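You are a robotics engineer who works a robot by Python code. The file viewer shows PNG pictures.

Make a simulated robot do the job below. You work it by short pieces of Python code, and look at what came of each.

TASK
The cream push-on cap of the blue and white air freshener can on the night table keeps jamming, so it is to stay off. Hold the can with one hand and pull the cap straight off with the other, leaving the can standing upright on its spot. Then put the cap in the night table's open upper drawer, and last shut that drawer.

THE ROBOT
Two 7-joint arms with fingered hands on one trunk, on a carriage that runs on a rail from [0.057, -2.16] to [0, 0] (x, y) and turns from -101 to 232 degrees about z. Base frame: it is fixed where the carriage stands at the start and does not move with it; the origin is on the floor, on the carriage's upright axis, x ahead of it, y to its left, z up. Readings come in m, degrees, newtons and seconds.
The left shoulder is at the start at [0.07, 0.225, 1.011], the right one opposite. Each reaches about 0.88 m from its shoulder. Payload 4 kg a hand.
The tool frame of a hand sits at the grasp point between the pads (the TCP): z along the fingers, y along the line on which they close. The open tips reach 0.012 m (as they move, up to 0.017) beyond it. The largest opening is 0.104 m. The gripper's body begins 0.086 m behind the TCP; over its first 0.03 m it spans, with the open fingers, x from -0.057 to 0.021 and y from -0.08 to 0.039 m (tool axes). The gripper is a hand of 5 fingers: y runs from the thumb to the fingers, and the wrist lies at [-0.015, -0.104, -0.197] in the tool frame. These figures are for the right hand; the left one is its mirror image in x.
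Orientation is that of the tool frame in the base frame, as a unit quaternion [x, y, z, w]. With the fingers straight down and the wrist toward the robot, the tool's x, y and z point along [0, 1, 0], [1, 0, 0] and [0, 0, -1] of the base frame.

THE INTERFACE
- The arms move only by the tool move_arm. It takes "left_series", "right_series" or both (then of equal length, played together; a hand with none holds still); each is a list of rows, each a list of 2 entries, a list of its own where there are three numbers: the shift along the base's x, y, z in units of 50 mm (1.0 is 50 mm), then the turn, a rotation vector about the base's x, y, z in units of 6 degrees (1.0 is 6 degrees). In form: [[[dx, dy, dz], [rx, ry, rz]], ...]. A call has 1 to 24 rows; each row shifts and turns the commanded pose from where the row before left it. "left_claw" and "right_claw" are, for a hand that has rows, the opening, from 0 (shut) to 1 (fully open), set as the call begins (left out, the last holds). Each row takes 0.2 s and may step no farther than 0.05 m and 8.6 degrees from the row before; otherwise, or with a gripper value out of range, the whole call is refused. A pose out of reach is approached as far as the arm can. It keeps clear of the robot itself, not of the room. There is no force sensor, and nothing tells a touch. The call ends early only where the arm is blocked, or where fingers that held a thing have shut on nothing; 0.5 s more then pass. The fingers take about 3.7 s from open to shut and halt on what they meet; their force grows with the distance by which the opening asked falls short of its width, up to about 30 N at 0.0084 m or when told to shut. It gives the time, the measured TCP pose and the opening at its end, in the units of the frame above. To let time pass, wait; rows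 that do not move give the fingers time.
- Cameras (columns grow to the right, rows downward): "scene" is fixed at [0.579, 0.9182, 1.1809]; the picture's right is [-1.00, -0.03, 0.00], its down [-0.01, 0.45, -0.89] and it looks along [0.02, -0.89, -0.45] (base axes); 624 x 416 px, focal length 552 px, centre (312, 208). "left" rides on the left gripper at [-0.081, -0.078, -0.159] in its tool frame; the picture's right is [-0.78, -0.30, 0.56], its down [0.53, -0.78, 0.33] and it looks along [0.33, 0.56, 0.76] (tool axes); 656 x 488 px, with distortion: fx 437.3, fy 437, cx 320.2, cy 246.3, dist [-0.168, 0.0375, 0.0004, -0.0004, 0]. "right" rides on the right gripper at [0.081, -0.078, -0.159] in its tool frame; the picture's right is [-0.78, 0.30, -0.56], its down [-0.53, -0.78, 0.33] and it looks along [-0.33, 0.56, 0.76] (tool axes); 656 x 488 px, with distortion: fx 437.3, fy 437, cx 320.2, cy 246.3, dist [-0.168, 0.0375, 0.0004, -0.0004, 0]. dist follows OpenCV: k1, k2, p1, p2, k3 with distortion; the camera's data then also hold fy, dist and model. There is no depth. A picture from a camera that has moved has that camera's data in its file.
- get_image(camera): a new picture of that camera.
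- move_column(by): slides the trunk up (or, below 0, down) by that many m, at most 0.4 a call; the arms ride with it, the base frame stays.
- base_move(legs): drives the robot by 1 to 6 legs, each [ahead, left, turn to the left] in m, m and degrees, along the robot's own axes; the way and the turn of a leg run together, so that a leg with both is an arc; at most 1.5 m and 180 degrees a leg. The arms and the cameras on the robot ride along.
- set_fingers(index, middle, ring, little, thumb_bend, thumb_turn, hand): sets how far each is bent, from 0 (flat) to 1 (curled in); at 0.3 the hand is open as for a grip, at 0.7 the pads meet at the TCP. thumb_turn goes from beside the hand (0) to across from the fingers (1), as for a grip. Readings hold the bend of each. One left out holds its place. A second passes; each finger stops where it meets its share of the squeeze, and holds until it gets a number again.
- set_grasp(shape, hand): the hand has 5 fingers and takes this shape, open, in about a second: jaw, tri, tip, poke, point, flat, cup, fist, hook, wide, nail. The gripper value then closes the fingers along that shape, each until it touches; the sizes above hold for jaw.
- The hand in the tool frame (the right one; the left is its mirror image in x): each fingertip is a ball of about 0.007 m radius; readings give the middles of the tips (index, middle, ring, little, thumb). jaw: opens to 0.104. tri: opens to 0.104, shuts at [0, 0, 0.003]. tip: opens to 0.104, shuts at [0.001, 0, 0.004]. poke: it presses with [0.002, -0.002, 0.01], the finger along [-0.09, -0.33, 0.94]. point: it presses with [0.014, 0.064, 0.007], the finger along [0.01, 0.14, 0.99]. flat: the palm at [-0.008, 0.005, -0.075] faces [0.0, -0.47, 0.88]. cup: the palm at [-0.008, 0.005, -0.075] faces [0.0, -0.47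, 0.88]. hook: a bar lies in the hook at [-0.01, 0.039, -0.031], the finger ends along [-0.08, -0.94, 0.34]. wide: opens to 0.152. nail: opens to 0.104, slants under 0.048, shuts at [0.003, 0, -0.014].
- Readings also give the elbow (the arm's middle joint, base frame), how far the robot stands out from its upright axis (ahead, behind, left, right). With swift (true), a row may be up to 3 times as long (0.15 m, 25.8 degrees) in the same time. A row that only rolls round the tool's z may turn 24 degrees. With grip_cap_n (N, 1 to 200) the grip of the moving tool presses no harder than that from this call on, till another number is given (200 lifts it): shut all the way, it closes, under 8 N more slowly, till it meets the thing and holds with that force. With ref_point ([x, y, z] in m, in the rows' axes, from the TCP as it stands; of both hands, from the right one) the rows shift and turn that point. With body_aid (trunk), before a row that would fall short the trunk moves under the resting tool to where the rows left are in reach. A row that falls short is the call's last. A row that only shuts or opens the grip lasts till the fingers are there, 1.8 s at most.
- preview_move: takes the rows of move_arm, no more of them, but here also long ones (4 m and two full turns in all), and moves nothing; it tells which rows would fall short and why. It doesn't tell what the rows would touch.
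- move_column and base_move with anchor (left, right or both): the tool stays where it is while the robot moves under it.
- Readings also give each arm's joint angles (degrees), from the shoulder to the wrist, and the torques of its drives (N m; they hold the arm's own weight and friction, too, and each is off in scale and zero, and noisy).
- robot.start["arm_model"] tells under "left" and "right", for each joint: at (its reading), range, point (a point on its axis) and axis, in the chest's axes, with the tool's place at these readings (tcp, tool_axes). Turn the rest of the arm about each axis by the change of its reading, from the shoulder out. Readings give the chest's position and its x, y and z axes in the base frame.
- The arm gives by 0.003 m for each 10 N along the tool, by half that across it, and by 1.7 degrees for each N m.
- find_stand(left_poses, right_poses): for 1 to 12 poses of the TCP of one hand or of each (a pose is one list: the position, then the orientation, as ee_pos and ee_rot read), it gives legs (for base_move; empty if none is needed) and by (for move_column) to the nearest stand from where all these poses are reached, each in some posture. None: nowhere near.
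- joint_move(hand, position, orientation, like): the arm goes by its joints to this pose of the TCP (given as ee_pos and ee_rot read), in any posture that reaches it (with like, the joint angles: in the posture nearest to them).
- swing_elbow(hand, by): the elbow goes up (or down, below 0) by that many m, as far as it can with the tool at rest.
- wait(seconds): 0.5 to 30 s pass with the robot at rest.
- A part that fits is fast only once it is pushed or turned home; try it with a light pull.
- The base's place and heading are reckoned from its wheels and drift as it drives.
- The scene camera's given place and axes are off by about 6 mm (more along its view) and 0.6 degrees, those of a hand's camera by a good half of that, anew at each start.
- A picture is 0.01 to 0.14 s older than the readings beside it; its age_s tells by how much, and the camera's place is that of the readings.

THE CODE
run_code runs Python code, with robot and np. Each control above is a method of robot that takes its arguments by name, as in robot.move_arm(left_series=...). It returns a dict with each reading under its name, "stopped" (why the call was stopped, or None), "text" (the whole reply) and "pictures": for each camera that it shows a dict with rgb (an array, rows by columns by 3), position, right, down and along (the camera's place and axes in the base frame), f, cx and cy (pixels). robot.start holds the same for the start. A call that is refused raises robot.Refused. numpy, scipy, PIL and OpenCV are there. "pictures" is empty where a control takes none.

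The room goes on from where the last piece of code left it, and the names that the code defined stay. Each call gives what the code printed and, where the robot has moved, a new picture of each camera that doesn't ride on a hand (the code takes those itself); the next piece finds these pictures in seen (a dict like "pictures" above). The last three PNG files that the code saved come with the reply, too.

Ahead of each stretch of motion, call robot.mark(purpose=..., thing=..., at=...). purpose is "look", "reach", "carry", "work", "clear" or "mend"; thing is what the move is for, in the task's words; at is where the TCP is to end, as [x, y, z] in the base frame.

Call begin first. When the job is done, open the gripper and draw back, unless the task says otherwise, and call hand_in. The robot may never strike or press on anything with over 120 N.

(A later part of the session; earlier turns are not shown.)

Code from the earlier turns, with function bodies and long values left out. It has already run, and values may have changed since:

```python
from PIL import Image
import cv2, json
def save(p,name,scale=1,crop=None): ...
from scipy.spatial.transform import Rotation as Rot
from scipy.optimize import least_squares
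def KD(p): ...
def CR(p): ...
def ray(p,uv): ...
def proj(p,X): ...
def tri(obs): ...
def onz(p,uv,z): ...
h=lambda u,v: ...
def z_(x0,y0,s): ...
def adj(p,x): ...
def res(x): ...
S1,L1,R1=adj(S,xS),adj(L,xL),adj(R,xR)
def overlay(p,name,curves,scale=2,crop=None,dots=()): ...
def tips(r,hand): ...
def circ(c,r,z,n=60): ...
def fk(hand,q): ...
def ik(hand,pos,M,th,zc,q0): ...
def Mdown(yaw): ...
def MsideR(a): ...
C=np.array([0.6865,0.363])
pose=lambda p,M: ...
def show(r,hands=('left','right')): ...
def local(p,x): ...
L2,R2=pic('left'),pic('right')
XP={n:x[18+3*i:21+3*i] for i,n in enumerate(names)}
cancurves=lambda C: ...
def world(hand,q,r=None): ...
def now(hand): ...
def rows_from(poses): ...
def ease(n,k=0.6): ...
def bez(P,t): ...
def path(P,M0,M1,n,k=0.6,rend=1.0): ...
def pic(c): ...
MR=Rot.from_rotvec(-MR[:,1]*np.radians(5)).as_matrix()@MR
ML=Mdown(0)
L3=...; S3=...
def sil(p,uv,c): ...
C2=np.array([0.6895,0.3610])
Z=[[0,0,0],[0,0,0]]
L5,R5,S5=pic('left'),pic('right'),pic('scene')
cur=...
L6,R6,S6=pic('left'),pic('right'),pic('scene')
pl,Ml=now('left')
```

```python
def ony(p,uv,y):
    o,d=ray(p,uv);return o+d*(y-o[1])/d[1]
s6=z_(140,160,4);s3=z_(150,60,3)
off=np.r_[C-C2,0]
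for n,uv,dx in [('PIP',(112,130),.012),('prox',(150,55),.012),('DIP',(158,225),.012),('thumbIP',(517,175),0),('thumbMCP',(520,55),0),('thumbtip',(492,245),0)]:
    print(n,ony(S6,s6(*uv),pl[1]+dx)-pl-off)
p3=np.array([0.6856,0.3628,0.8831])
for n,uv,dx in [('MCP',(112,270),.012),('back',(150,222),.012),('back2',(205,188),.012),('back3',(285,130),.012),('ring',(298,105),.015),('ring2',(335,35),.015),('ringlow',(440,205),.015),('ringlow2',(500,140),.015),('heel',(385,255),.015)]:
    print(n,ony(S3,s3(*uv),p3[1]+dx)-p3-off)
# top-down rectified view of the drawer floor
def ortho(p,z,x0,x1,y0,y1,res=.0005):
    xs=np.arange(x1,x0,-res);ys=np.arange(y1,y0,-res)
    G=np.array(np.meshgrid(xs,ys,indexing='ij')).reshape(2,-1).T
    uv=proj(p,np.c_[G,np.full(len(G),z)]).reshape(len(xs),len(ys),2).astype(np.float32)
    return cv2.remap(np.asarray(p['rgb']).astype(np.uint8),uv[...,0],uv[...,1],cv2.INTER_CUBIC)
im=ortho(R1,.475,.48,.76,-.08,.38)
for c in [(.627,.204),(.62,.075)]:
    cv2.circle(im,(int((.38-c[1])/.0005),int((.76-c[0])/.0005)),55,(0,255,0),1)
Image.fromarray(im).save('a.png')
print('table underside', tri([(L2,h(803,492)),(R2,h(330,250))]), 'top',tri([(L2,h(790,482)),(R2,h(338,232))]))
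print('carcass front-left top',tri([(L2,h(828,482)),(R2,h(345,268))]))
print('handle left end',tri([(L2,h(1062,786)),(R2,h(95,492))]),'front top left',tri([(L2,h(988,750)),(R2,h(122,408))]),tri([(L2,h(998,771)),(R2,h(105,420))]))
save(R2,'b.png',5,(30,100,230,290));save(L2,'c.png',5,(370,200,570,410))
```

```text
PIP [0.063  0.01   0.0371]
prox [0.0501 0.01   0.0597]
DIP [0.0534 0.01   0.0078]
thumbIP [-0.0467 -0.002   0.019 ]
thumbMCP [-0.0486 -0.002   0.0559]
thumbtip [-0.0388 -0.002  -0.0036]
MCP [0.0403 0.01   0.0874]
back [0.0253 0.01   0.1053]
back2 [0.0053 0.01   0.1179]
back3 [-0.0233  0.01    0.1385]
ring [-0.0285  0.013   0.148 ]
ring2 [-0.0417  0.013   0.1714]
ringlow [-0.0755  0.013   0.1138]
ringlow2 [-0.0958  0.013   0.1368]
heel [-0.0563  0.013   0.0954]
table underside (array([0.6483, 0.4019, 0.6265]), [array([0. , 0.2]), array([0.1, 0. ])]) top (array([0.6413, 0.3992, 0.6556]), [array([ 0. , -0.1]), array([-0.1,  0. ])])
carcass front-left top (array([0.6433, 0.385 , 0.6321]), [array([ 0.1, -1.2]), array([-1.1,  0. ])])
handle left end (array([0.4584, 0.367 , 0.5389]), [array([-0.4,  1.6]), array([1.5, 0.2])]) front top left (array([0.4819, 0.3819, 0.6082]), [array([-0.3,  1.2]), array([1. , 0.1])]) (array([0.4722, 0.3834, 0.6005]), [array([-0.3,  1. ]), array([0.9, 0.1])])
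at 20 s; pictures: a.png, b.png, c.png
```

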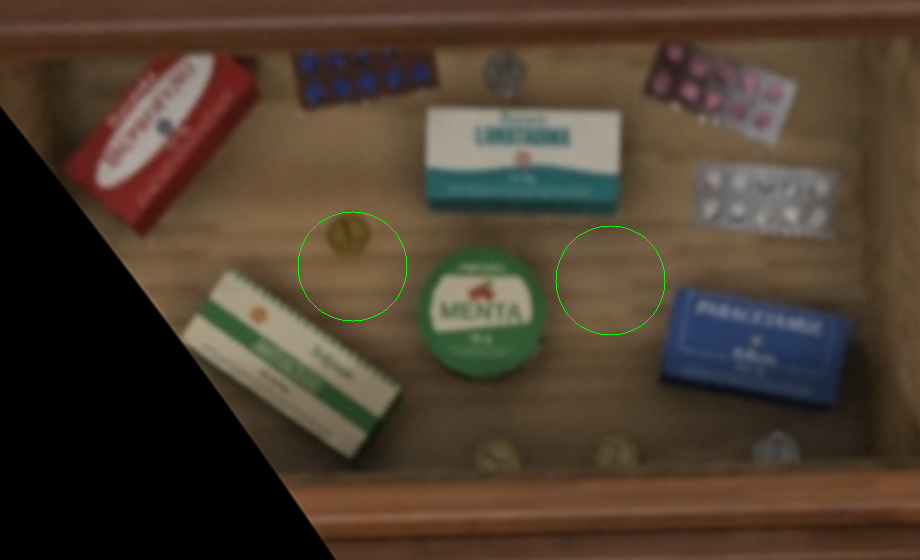

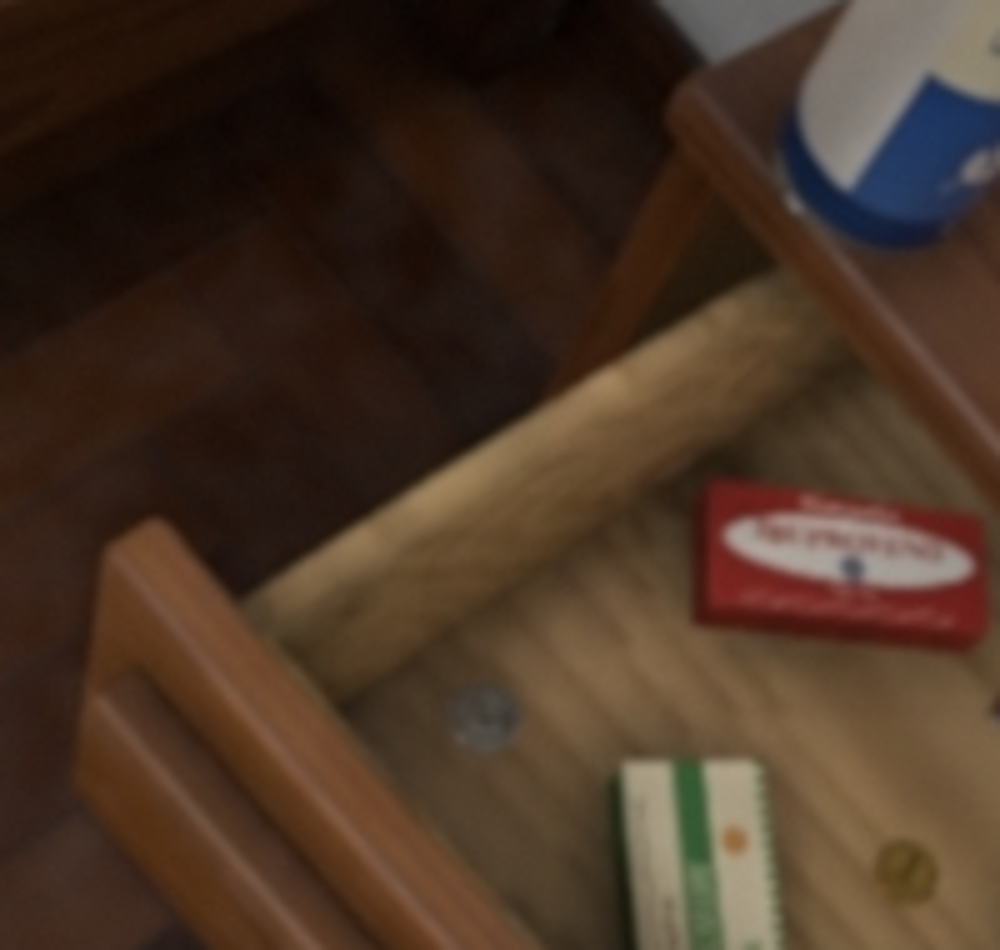

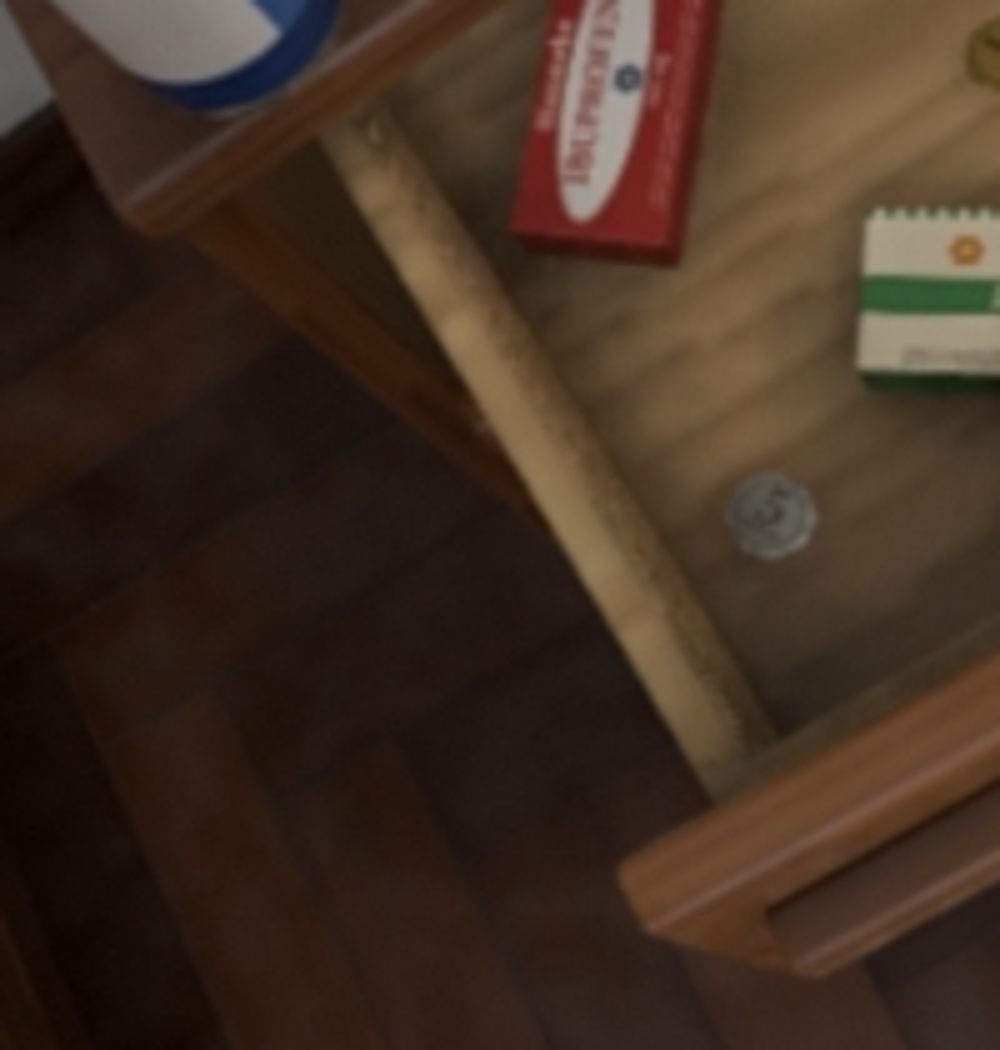

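```python
def seg(a,b,r,n=5): return [(np.array(a)*(1-t)+np.array(b)*t,r) for t in np.linspace(0,1,n)]
def handmodel(hand,mode):
    S_=[]
    for i,xx in enumerate((.007,-.011,-.029,-.047)):
        if mode=='tri' and i>=2: S_+=seg((xx,.024,-.08),(xx,.016,-.036),.01)+seg((xx,.016,-.036),(xx,-.007,-.05),.01,3)
        else:
            py,ty={'open':(.065,.059),'tri':(.054,.031),'shut':(.042,.007)}[mode]
            S_+=seg((xx,.029,-.084),(xx,py,-.036),.01)+seg((xx,py,-.036),(xx,(py+ty)/2+.004,-.008),.009,3)+seg((xx,(py+ty)/2+.004,-.008),(xx,ty,.004),.008,3)
        S_+=seg((xx,.026,-.087),(xx*.7-.004,-.04,-.12),.014,7)
    ty={'open':-.059,'tri':-.036,'shut':-.008}[mode]
    S_+=seg((0,-.033,-.09),(0,(ty-.036)/2,-.05),.014,4)+seg((0,(ty-.036)/2,-.05),(0,ty,.002),.01)
    S_+=seg((-.015,-.062,-.143),(-.015,-.104,-.197),.04,3)+seg((.081,-.078,-.159),(.02,-.085,-.17),.02,4)
    if mode=='tri': S_+=[(np.array([.022*np.cos(t),.022*np.sin(t),.023]),.006) for t in np.linspace(0,6.28,10)]
    P=np.array([s[0] for s in S_]);rr=np.array([s[1] for s in S_])
    if hand=='left':P[:,0]*=-1
    return P,rr
def uvz(P): return np.c_[P[:,0]+.027*P[:,1],P[:,1]-.027*(P[:,0]-.6),P[:,2]]
boxes={'top':([.669,-.107,.606],[1.07,.408,.632]),'front':([.482,-.09,.43],[.501,.388,.603]),'inner':([.5,-.07,.44],[.512,.367,.58]),'bar':([.464,-.07,.545],[.483,.37,.574]),
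'sideR':([.5,-.072,.44],[.8,-.057,.58]),'sideL':([.5,.352,.44],[.8,.367,.58]),'tea':([.688,.0,.63],[.84,.09,.687]),'can':([.668,.333,.63],[.725,.39,.827])}
def clear(hand,mode,ps):
    P,rr=handmodel(hand,mode);out={}
    for k,(p,M) in enumerate(ps):
        W=uvz(P@M.T+p)
        for n,(lo,hi) in boxes.items():
            d=(np.linalg.norm(np.maximum(0,np.maximum(np.array(lo)-W,W-np.array(hi))),axis=1)-rr).min()
            if n not in out or d<out[n][0]: out[n]=(round(float(d),3),k)
    return out
def spline(W,M0,M1,n,k=.6,r0=0,r1=1):
    from scipy.interpolate import PchipInterpolator
    W=np.array(W,float);s=np.r_[0,np.cumsum(np.linalg.norm(np.diff(W,axis=0),axis=1))];s/=s[-1]
    f=PchipInterpolator(s,W);rv=Rot.from_matrix(M1@M0.T).as_rotvec()
    return [(f(u),Rot.from_rotvec(rv*np.clip((u-r0)/(r1-r0),0,1)).as_matrix()@M0) for u in ease(n,k)]
def MsideRp(a,pitch,roll=0):
    M=MsideR(a);M=Rot.from_rotvec(-M[:,1]*np.radians(pitch)).as_matrix()@M
    return Rot.from_rotvec(-M[:,2]*np.radians(roll)).as_matrix()@M
pr,Mr=now('right');pl,Ml=now('left')
MP=MsideRp(65,30)
parkR=np.array([.385,.135,.553])
psR=spline([pr,pr-.07*MR[:,2],[.60,.20,.735],[.45,.145,.71],[.39,.135,.65],parkR],MR,MP,24,k=.6,r0=.14,r1=.9)
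MD=Mdown(-15)
aboveL=np.array([.583,.078,.665]);placeL=np.array([.618,.075,.484])
psL=[(pl,ML)]*5+path([pl,[.60,.25,.89],[.583,.08,.83],aboveL],ML,MD,19,k=.8)
psL2=spline([aboveL,[.583,.077,.57],[.600,.076,.525],[.613,.075,.503],placeL],MD,MD,12)
print('R',clear('right','open',psR));print('L',clear('left','tri',psL));print('L2',clear('left','tri',psL2))
PLm,rl=handmodel('left','tri');PRm,rr_=handmodel('right','open')
print('mutual',[round(float((np.linalg.norm((PLm@a[1].T+a[0])[:,None]-(PRm@b[1].T+b[0])[None],axis=2)-rl[:,None]-rr_[None]).min()),3) for a,b in zip(psL,psR)])
print(robot.preview_move(right_series=rows_from(psR),left_series=rows_from(psL))['text'])
print(robot.preview_move(left_series=rows_from(psL[4::2]+psL2[1:]))['text'])
nP=np.array([.9996,.027,0])
print(robot.preview_move(right_series=rows_from(psR[::2]+[(parkR+nP*d,MP) for d in np.linspace(.03,.27,9)]))['text'])
q=np.array(cur['right_joint angles'])
for i,(p,M) in enumerate(psR+[(parkR+nP*d,MP) for d in np.linspace(.03,.27,8)]):
    q,e,P=ik('right',p,M,19.9,.951,q)
    if i%4==0:print(i,q.round(),P[3],P[5])
q=np.array(cur['left_joint angles'])
for i,(p,M) in enumerate(psL+psL2[1:]):
    q,e,P=ik('left',p,M,19.9,.951,q)
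    if i%6==0:print(i,q.round(),P[3],P[5])
```

```text
R {'top': (0.045, 0), 'front': (0.026, 21), 'inner': (0.045, 24), 'bar': (0.009, 24), 'sideR': (0.132, 20), 'sideL': (0.097, 0), 'tea': (0.049, 9), 'can': (0.013, 0)}
L {'top': (0.046, 24), 'front': (0.067, 24), 'inner': (0.074, 24), 'bar': (0.099, 24), 'sideR': (0.124, 24), 'sideL': (0.253, 24), 'tea': (0.04, 24), 'can': (0.026, 9)}
L2 {'top': (0.008, 10), 'front': (0.025, 12), 'inner': (0.029, 6), 'bar': (0.058, 12), 'sideR': (0.079, 12), 'sideL': (0.21, 12), 'tea': (0.038, 4), 'can': (0.207, 0)}
mutual [0.112, 0.113, 0.113, 0.113, 0.117, 0.123, 0.131, 0.137, 0.14, 0.14, 0.135, 0.129, 0.122, 0.115, 0.11, 0.105, 0.108, 0.118, 0.123, 0.121, 0.119, 0.119, 0.12, 0.122, 0.124]
every row is in reach
left fingertips at the last pose, as now bent (base frame): [[0.612, 0.062, 0.661], [0.616, 0.081, 0.661], [0.587, 0.104, 0.731], [0.588, 0.116, 0.735], [0.553, 0.087, 0.662]]
right fingertips at the last pose, as now bent (base frame): [[0.435, 0.121, 0.556], [0.431, 0.113, 0.542], [0.426, 0.102, 0.529], [0.416, 0.084, 0.525], [0.34, 0.161, 0.552]]
left hand would fall short: row 8, 9, 10, 11, 12, 13, 14, 15, 16, 17, 18, 19, 20, 21, 22 (row 8: the arm would meet the other arm; short by 0.038 m and 1.0 degrees; the last pose is in reach with the trunk moved by 0.05 m; with body_aid the robot looks for a place from which the rows are in reach)
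left fingertips at the last pose, as now bent (base frame): [[0.646, 0.059, 0.48], [0.651, 0.078, 0.48], [0.622, 0.101, 0.55], [0.623, 0.113, 0.554], [0.588, 0.084, 0.481]]
every row is in reach
right fingertips at the last pose, as now bent (base frame): [[0.705, 0.128, 0.556], [0.701, 0.12, 0.542], [0.696, 0.109, 0.529], [0.686, 0.091, 0.525], [0.61, 0.168, 0.552]]
0 [ 45.  -2. -43.  58. -29. -17. 143.] [ 0.3702 -0.0775  0.723 ] [0.5534 0.1854 0.7347]
4 [ 42.  10. -47.  74. -20. -22. 142.] [ 0.3785 -0.1469  0.709 ] [0.544  0.126  0.7406]
8 [ 35.  24. -49.  99. -14. -37. 139.] [ 0.3633 -0.2374  0.6966] [0.4832 0.0538 0.7566]
12 [ 24.  30. -51. 122. -19. -58. 136.] [ 0.322  -0.2888  0.6798] [0.3744 0.0138 0.7719]
16 [ 12.  28. -60. 134. -33. -75. 133.] [ 0.2625 -0.2959  0.6512] [0.2614 0.0043 0.7637]
20 [  5.  26. -66. 127. -46. -76. 138.] [ 0.2199 -0.2981  0.6382] [0.2172 0.0164 0.7009]
24 [  3.  26. -67. 117. -51. -70. 147.] [ 0.2101 -0.3031  0.6378] [0.215  0.0175 0.6385]
28 [ 16.  28. -60. 106. -35. -59. 146.] [ 0.2805 -0.2918  0.6575] [0.3478 0.0211 0.6385]
32 [ 30.  26. -57.  86. -23. -44. 144.] [ 0.3439 -0.2593  0.6859] [0.4849 0.0248 0.6385]
0 [ 86.   8. -42.  45.  47. -81.   4.] [0.2955 0.3843 0.9425] [0.5848 0.3778 1.0807]
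6 [ 85.   9. -42.  47.  47. -82.   5.] [0.2939 0.3871 0.9377] [0.5804 0.3726 1.081 ]
12 [ 76.  10. -44.  76.  46. -92.  21.] [0.2857 0.3896 0.8849] [0.5218 0.2696 1.0658]
18 [ 65.   2. -54.  87.  38. -88.  31.] [0.284  0.3401 0.8163] [0.4873 0.1408 0.9641]
24 [ 56.   2. -61.  84.  32. -77.  30.] [0.2615 0.3287 0.7689] [0.486  0.1196 0.8623]
30 [ 49.   2. -65.  77.  27. -66.  29.] [0.2387 0.32   0.7351] [0.486  0.1186 0.7681]
36 [ 48.  -5. -66.  53.  27. -49.  23.] [0.2469 0.2751 0.7318] [0.521  0.1166 0.6813]
at 20 s; pictures: scene
```

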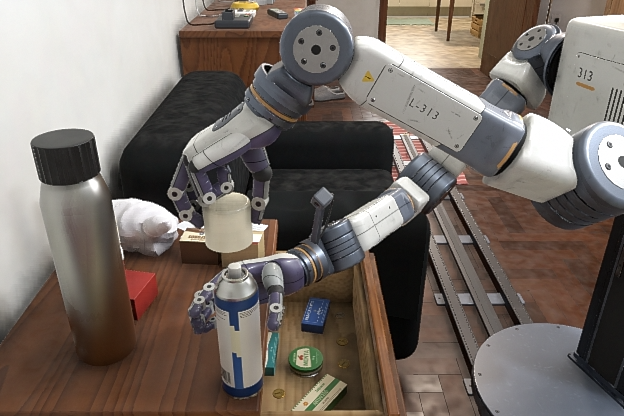

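```python
for z in (.05,.3,.5,.6): print(z,onz(R1,h(440,835),z),onz(R1,h(372,970),z),'| scene top',onz(S1,h(850,410),z),'bottom',onz(S1,h(822,712),z))
parkR=np.array([.372,.14,.553])
psR=spline([pr,pr-.07*MR[:,2],[.60,.20,.735],[.45,.15,.71],[.382,.14,.65],parkR],MR,MP,24,k=.6,r0=.14,r1=.9)
print('R',clear('right','open',psR))
a_=psR[::2]+[psR[-1]]*12;b_=psL[::2]+psL2[1:]
print(robot.preview_move(right_series=rows_from(a_),left_series=rows_from(b_))['text'])
print(max(np.linalg.norm(x[0]) for x in rows_from(psR)),max(np.linalg.norm(x[0]) for x in rows_from(psL)))
im=np.asarray(S1['rgb']).astype(float);Image.fromarray((255*(im/255)**.45).astype(np.uint8)).resize((1248,832)).save('a.png')
im=np.asarray(R1['rgb']).astype(float);Image.fromarray((255*(im/255)**.45).astype(np.uint8)).resize((1312,976)).save('b.png')
```

```text
0.05 [ 0.5641 -0.2985  0.05  ] [ 0.383 -0.285  0.05 ] | scene top [ 0.1052 -1.3463  0.05  ] bottom [ 0.3081 -0.3438  0.05  ]
0.3 [ 0.5215 -0.2098  0.3   ] [ 0.381  -0.1993  0.3   ] | scene top [ 0.2104 -0.8456  0.3   ] bottom [ 0.3684 -0.0648  0.3   ]
0.5 [ 0.4874 -0.1388  0.5   ] [ 0.3794 -0.1308  0.5   ] | scene top [ 0.2945 -0.4451  0.5   ] bottom [0.4167 0.1585 0.5   ]
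0.6 [ 0.4704 -0.1034  0.6   ] [ 0.3786 -0.0965  0.6   ] | scene top [ 0.3366 -0.2449  0.6   ] bottom [0.4408 0.2701 0.6   ]
R {'top': (0.045, 0), 'front': (0.036, 17), 'inner': (0.058, 24), 'bar': (0.022, 24), 'sideR': (0.143, 20), 'sideL': (0.097, 0), 'tea': (0.049, 9), 'can': (0.013, 0)}
every row is in reach
left fingertips at the last pose, as now bent (base frame): [[0.646, 0.059, 0.48], [0.651, 0.078, 0.48], [0.622, 0.101, 0.55], [0.623, 0.113, 0.554], [0.588, 0.084, 0.481]]
right fingertips at the last pose, as now bent (base frame): [[0.422, 0.126, 0.556], [0.418, 0.118, 0.542], [0.413, 0.107, 0.529], [0.403, 0.089, 0.525], [0.327, 0.166, 0.552]]
0.6221694802871222 0.6238231414507655
at 20 s; pictures: scene, a.png, b.png
```

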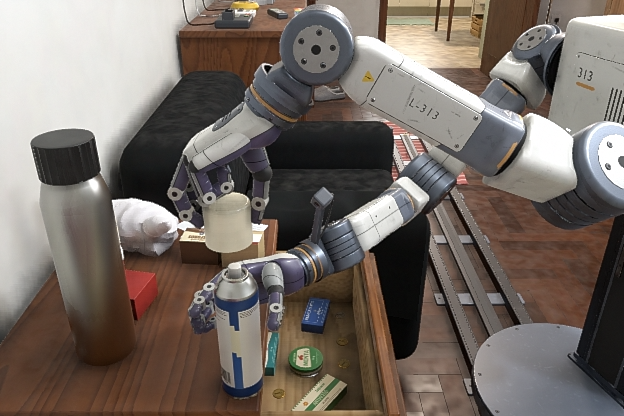

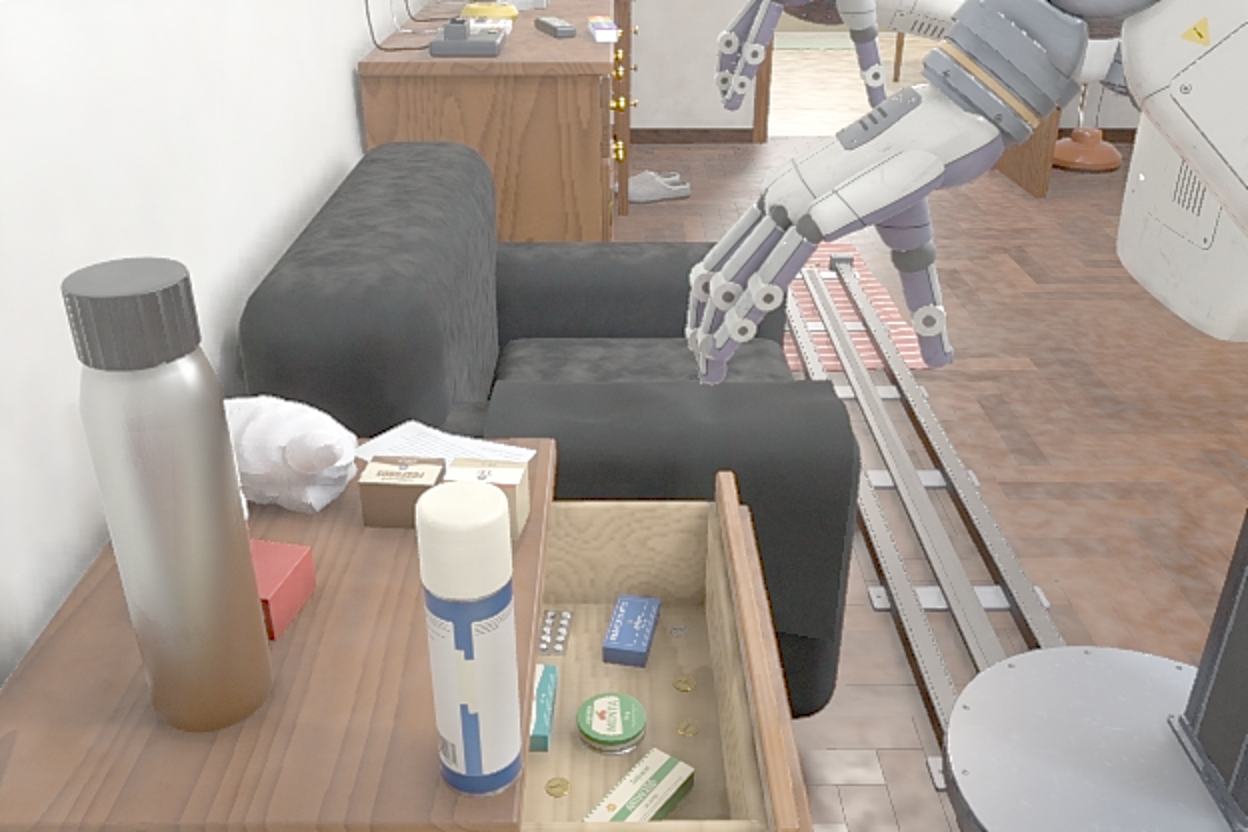

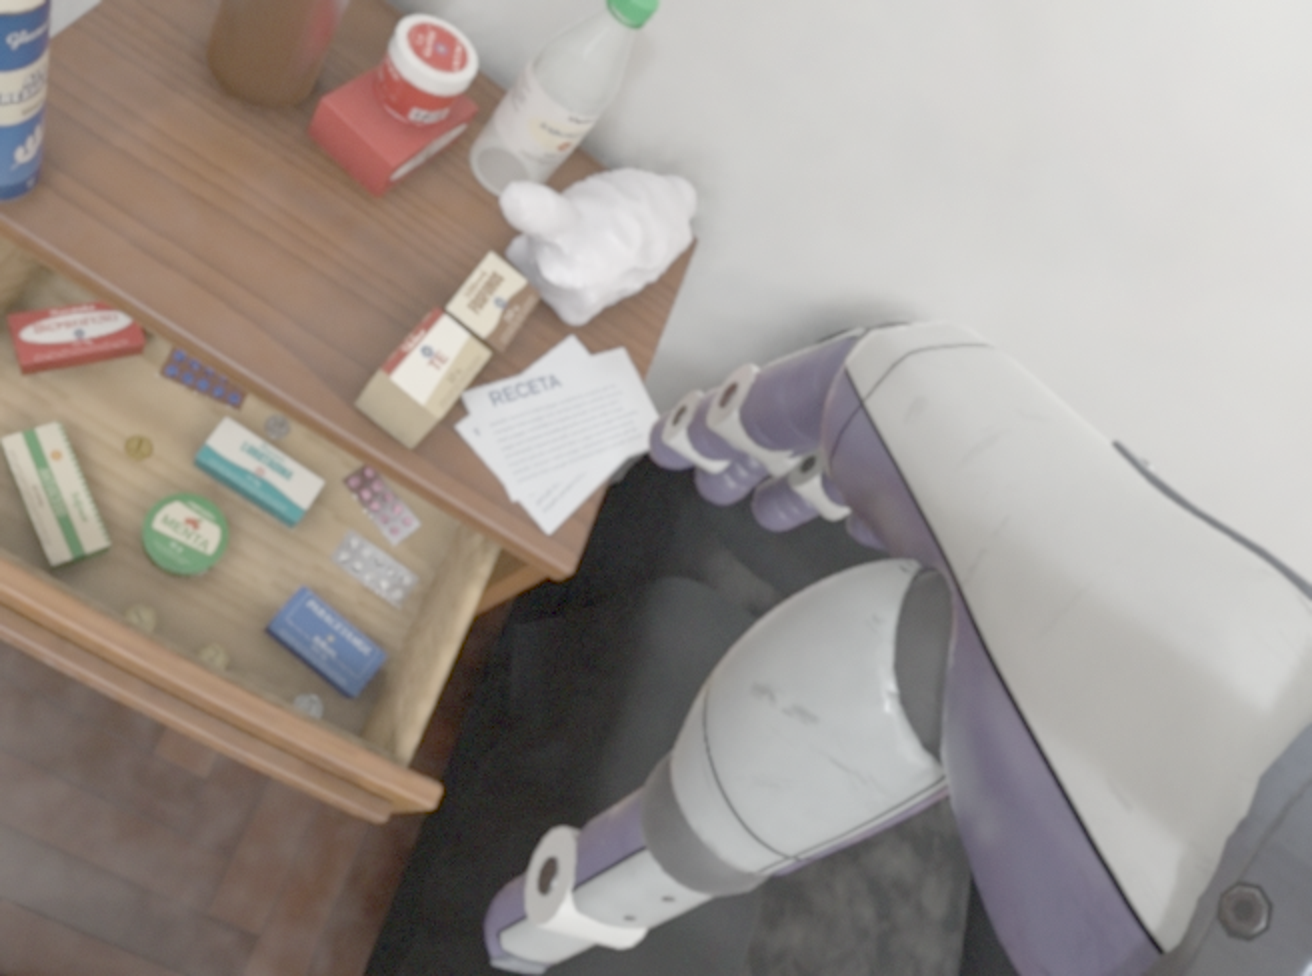

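```python
robot.mark(purpose='carry',thing='cream cap into the open upper drawer',at=[.618,.075,.484])
cur=robot.move_arm(right_series=rows_from(psR),left_series=rows_from(psL));show(cur)
L7,R7,S7=pic('left'),pic('right'),pic('scene')
pl,Ml=now('left')
def boxcurves(n):
    lo,hi=boxes[n];out=[]
    for z in (hi[2],):
        Q=np.array([[lo[0],lo[1]],[hi[0],lo[1]],[hi[0],hi[1]],[lo[0],hi[1]],[lo[0],lo[1]]])
        Q=np.vstack([np.linspace(a,b,15) for a,b in zip(Q[:-1],Q[1:])])
        y=Q[:,1]+.027*(Q[:,0]-.6);out.append(np.c_[Q[:,0]-.027*y,y,np.full(len(Q),z)])
    return out
edge=lambda u,z,y0=-.1,y1=.4:np.c_[u-.027*np.linspace(y0,y1,30),np.linspace(y0,y1,30),np.full(30,z)]
overlay(L7,'a.png',[circ([.618,.075],.0275,.455),edge(.669,.632,0,.3)],2,dots=list(XP.values()))
overlay(R7,'b.png',[edge(.464,.574,.15,.37),edge(.464,.545,.15,.37),edge(.482,.603,.15,.388)],2)
overlay(S7,'c.png',[circ(pl[:2],.0275,pl[2]+d) for d in (.0225,-.029)],3,(180,100,560,416),dots=list(tips(cur,'left'))+list(tips(cur,'right')))
```

```text
t 25.1 stopped None base [-0.0026, 0.0006, 19.9] chest [-0.0002, -0.0001, 0.9512]
left [0.5845, 0.0793, 0.6655] [0.791, 0.611, 0.003, 0.0] gap 0.0403 bend [0.53, 0.53, 1.0, 1.0, 0.55, 0.99]
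   q [56.8, 2.1, -61.3, 83.4, 32.7, -76.5, 30.4] tau [17.21, -2.56, 5.13, 5.27, -0.46, 0.65, 0.03] elbow [0.2662, 0.328, 0.7708]
right [0.3734, 0.1391, 0.5534] [0.731, 0.465, 0.421, -0.269] gap 0.09 bend [0.36, 0.36, 0.36, 0.37, 0.35, 0.98]
   q [3.1, 25.0, -69.2, 116.8, -51.8, -71.6, 147.5] tau [4.84, -0.08, 2.18, 6.25, -1.17, -0.01, -0.19] elbow [0.2094, -0.2981, 0.6368]
at 25 s; pictures: scene, a.png, b.png, c.png
```

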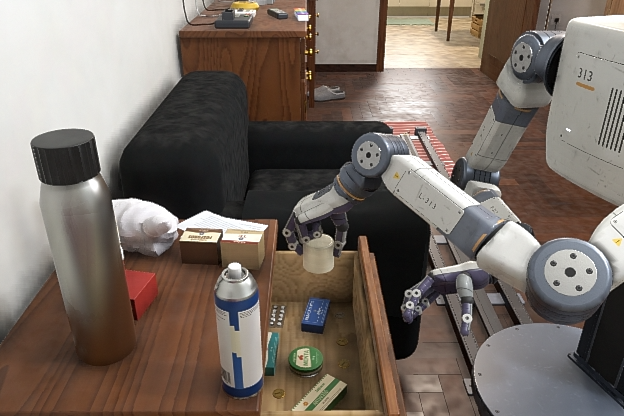

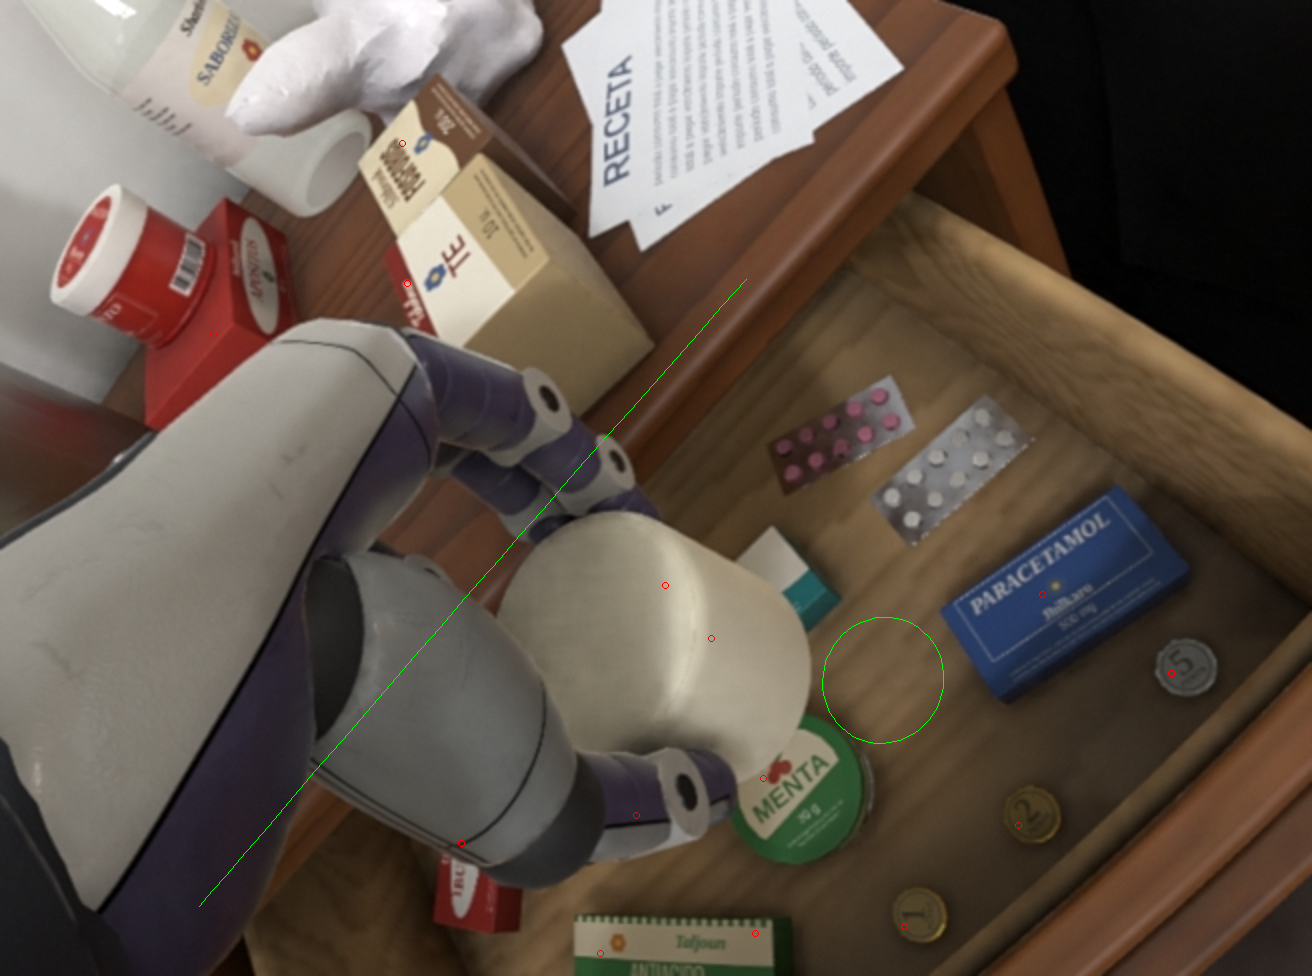

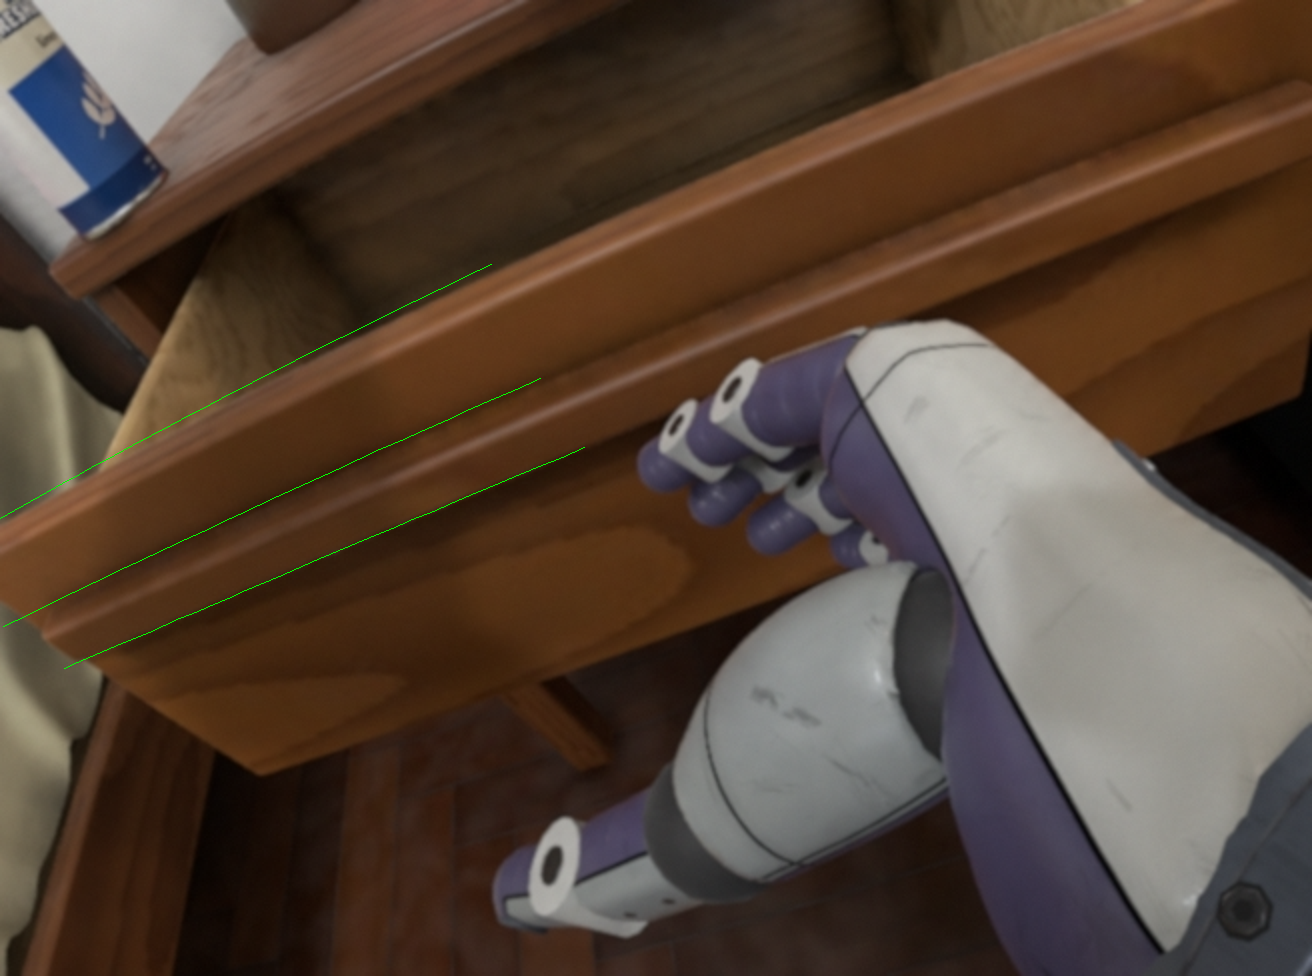

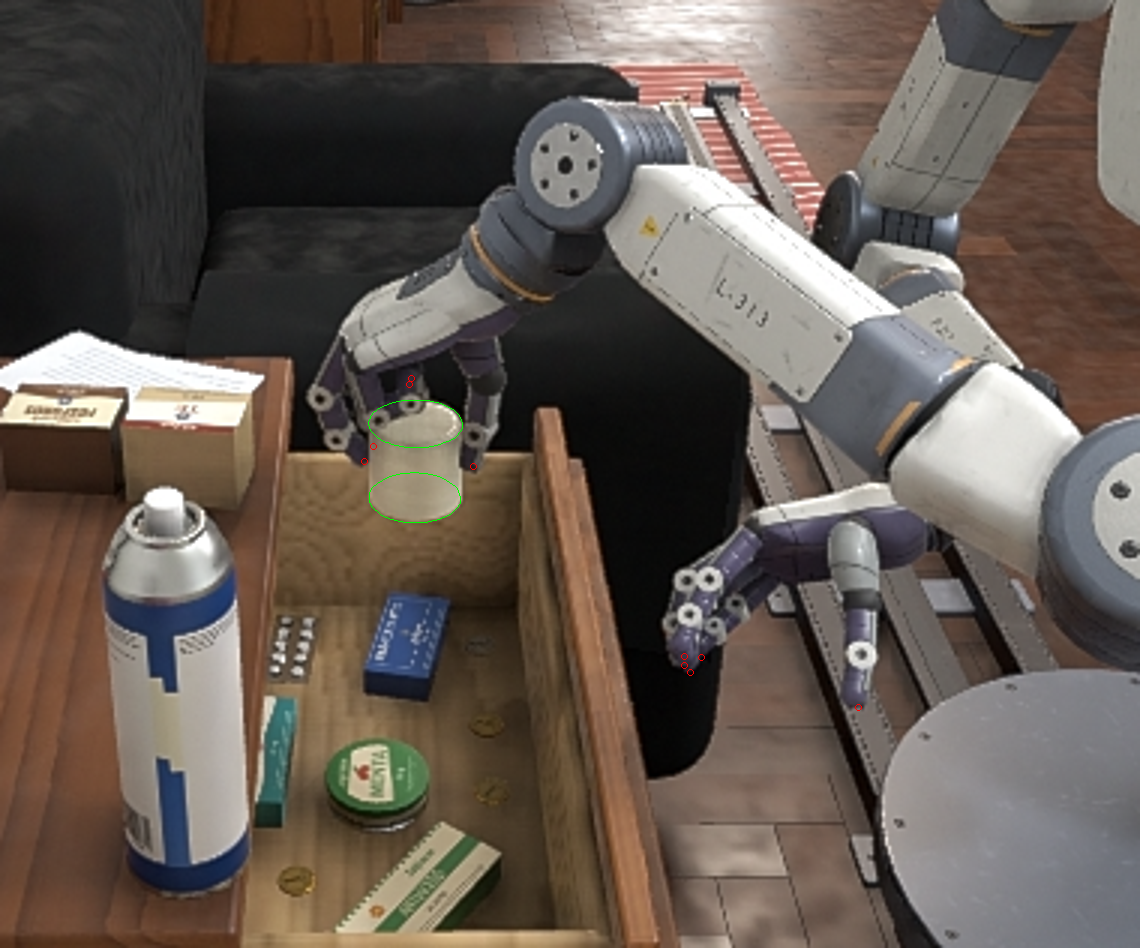

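```python
o7={'para':h(1056,586),'coin5':h(1186,667),'coin4':h(1032,815),'coin3':h(920,915),'apple':h(779,770),'orange':h(618,942),'telogo':h(435,277),'foslogo':h(423,144),'anti2':h(773,917)}
def f(v):
    p=adj(L7,v);return np.r_[np.concatenate([proj(p,XP[n])[0]-uv for n,uv in o7.items()])/.8,v[3:]/np.radians(.5)]
s=least_squares(f,np.zeros(6),x_scale=.001);print(s.x[:3],np.degrees(s.x[3:]),s.fun.round(1))
def toarm(X): return L7['position']+Rot.from_rotvec(-s.x[3:]).apply(np.array(X)-L7['position']-s.x[:3])
print('spot',toarm([.618,.075,.4553]),'edge',toarm([.667,.075,.62]))
for n in ['para','coin5','coin4','coin3','apple']:
    print(n,XP[n],toarm(XP[n]))
for n,uv in [('apple',h(1269,392)),('orange',h(1126,500))]: print(n,tri([(L7,o7[n]),(L2,uv)]))
print('orange',tri([(L7,o7['orange']),(L3,h(1267,812))]))
im=ortho(L7,.4745,.50,.72,-.06,.22,.00025)
for c in [(.616,.069)]:
    cv2.circle(im,(int((.22-c[1])/.00025),int((.72-c[0])/.00025)),110,(0,255,0),1)
Image.fromarray(im).save('a.png')
overlay(L7,'b.png',[circ(pl[:2],.0275,pl[2]+d) for d in (.0225,-.029)],4,(220,230,440,420))
```

```text
[-0.0022  0.0031  0.0054] [ 0.4219 -0.3252  0.2839] [ 0.2  0.2 -1.2 -1.2 -0.  -0.3  0.  -0.2  0.7 -0.9  0.4  0.1 -0.7  1.3  1.4 -1.6 -0.7  2.6  0.8 -0.7  0.6]
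spot [0.6184 0.0685 0.4488] edge [0.6683 0.0695 0.6132]
para [0.5899 0.0024 0.4766] [ 0.59   -0.0038  0.4707]
coin5 [ 0.5387 -0.0105  0.4566] [ 0.5386 -0.0166  0.4512]
coin4 [0.536  0.0714 0.4555] [0.5364 0.0654 0.4494]
coin3 [0.5344 0.1327 0.4548] [0.5351 0.1266 0.4484]
apple [0.6145 0.1385 0.4737] [0.6153 0.1322 0.4667]
apple (array([0.6161, 0.1343, 0.4623]), [array([0.5, 0.5]), array([-0.2, -0.4])])
orange (array([0.6055, 0.2479, 0.4623]), [array([0.2, 0.2]), array([-0.1, -0.2])])
orange (array([0.606 , 0.2484, 0.4616]), [array([0., 0.]), array([ 0. , -0.1])])
at 25 s; pictures: a.png, b.png
```

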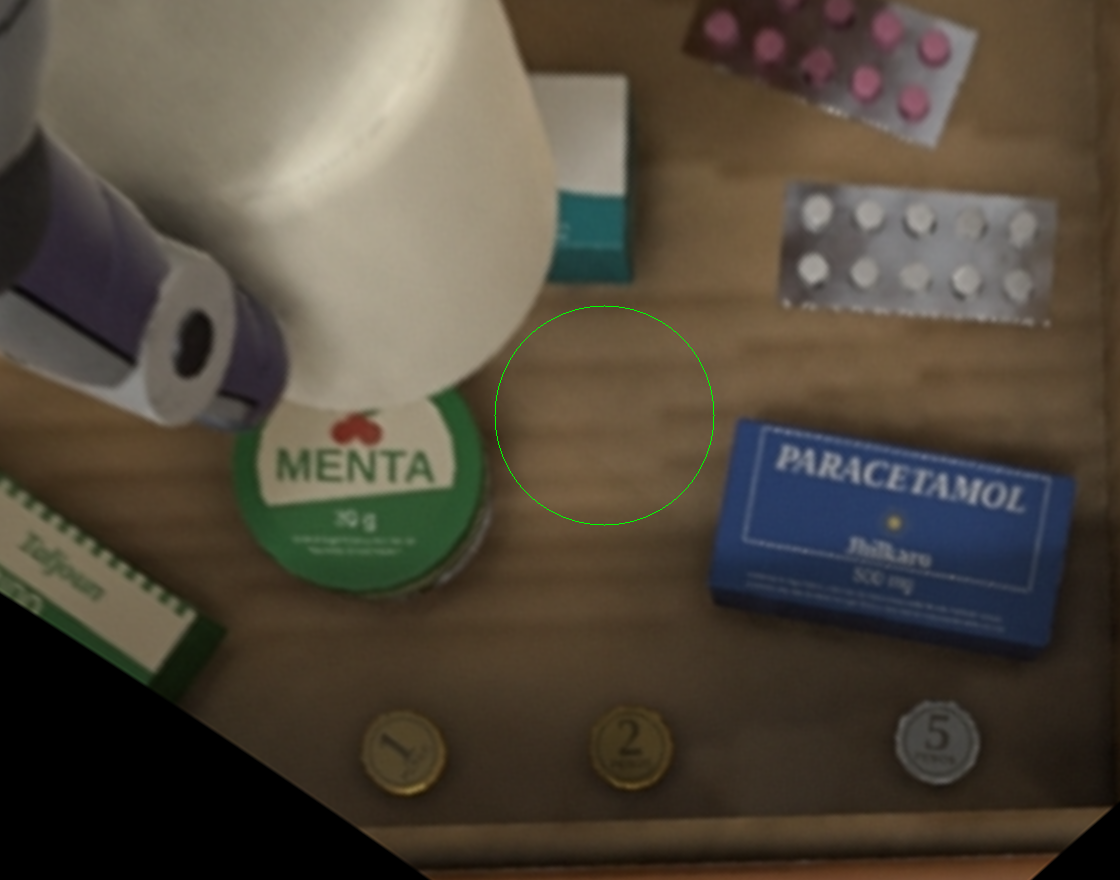

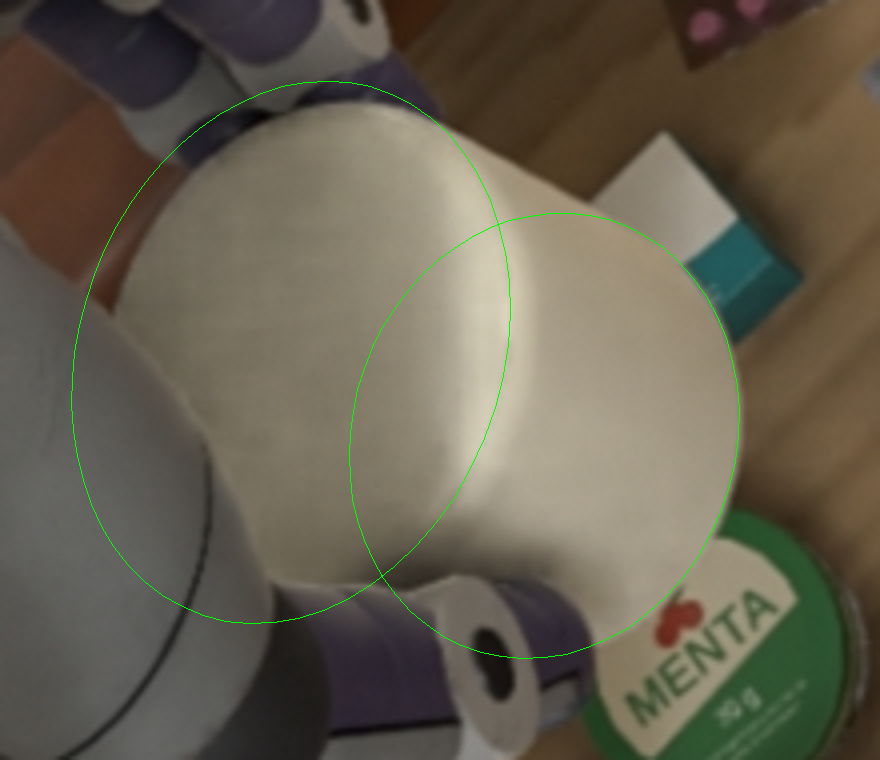

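```python
pl,Ml=now('left')
nearL=np.array([.606,.068,.503])
ps=spline([pl,[.584,.073,.57],[.596,.07,.525],nearL],MD,MD,11,k=.7)
print(clear('left','tri',[(p+[-.001,.006,.006],M) for p,M in ps]))
pv=robot.preview_move(left_series=rows_from(ps+[(np.array([.619,.068,.47]),MD)]));print(pv['text'])
if 'every row' in pv['text']:
    robot.mark(purpose='carry',thing='cream cap into the open upper drawer',at=[.617,.068,.477])
    cur=robot.move_arm(left_series=rows_from(ps));show(cur,['left'])
    L8,S8=pic('left'),pic('scene');pl,Ml=now('left')
    overlay(L8,'a.png',[circ([.618,.068],.0275,.448)],2,dots=[toarm(XP[n]) for n in ['para','coin5','coin4','coin3','apple']])
    overlay(S8,'c.png',[circ(pl[:2],.0275,pl[2]+d) for d in (-.029,)],4,(230,180,500,416))
```

```text
{'top': (0.012, 11), 'front': (0.031, 11), 'inner': (0.029, 6), 'bar': (0.058, 6), 'sideR': (0.096, 11), 'sideL': (0.216, 11), 'tea': (0.038, 5), 'can': (0.2, 0)}
every row is in reach
left fingertips at the last pose, as now bent (base frame): [[0.645, 0.051, 0.465], [0.65, 0.069, 0.466], [0.622, 0.093, 0.536], [0.623, 0.105, 0.54], [0.586, 0.074, 0.466]]
t 27.9 stopped None base [-0.0026, 0.0006, 19.9] chest [-0.0003, -0.0001, 0.9508]
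left [0.6072, 0.0667, 0.5037] [0.792, 0.611, 0.002, 0.0] gap 0.0403 bend [0.53, 0.53, 1.0, 1.0, 0.55, 1.0]
   q [50.4, -2.8, -71.4, 60.2, 28.5, -52.3, 30.0] tau [17.07, -3.88, 4.74, 5.33, -0.38, 0.75, 0.04] elbow [0.2516, 0.2941, 0.739]
at 28 s; pictures: scene, a.png, c.png
```

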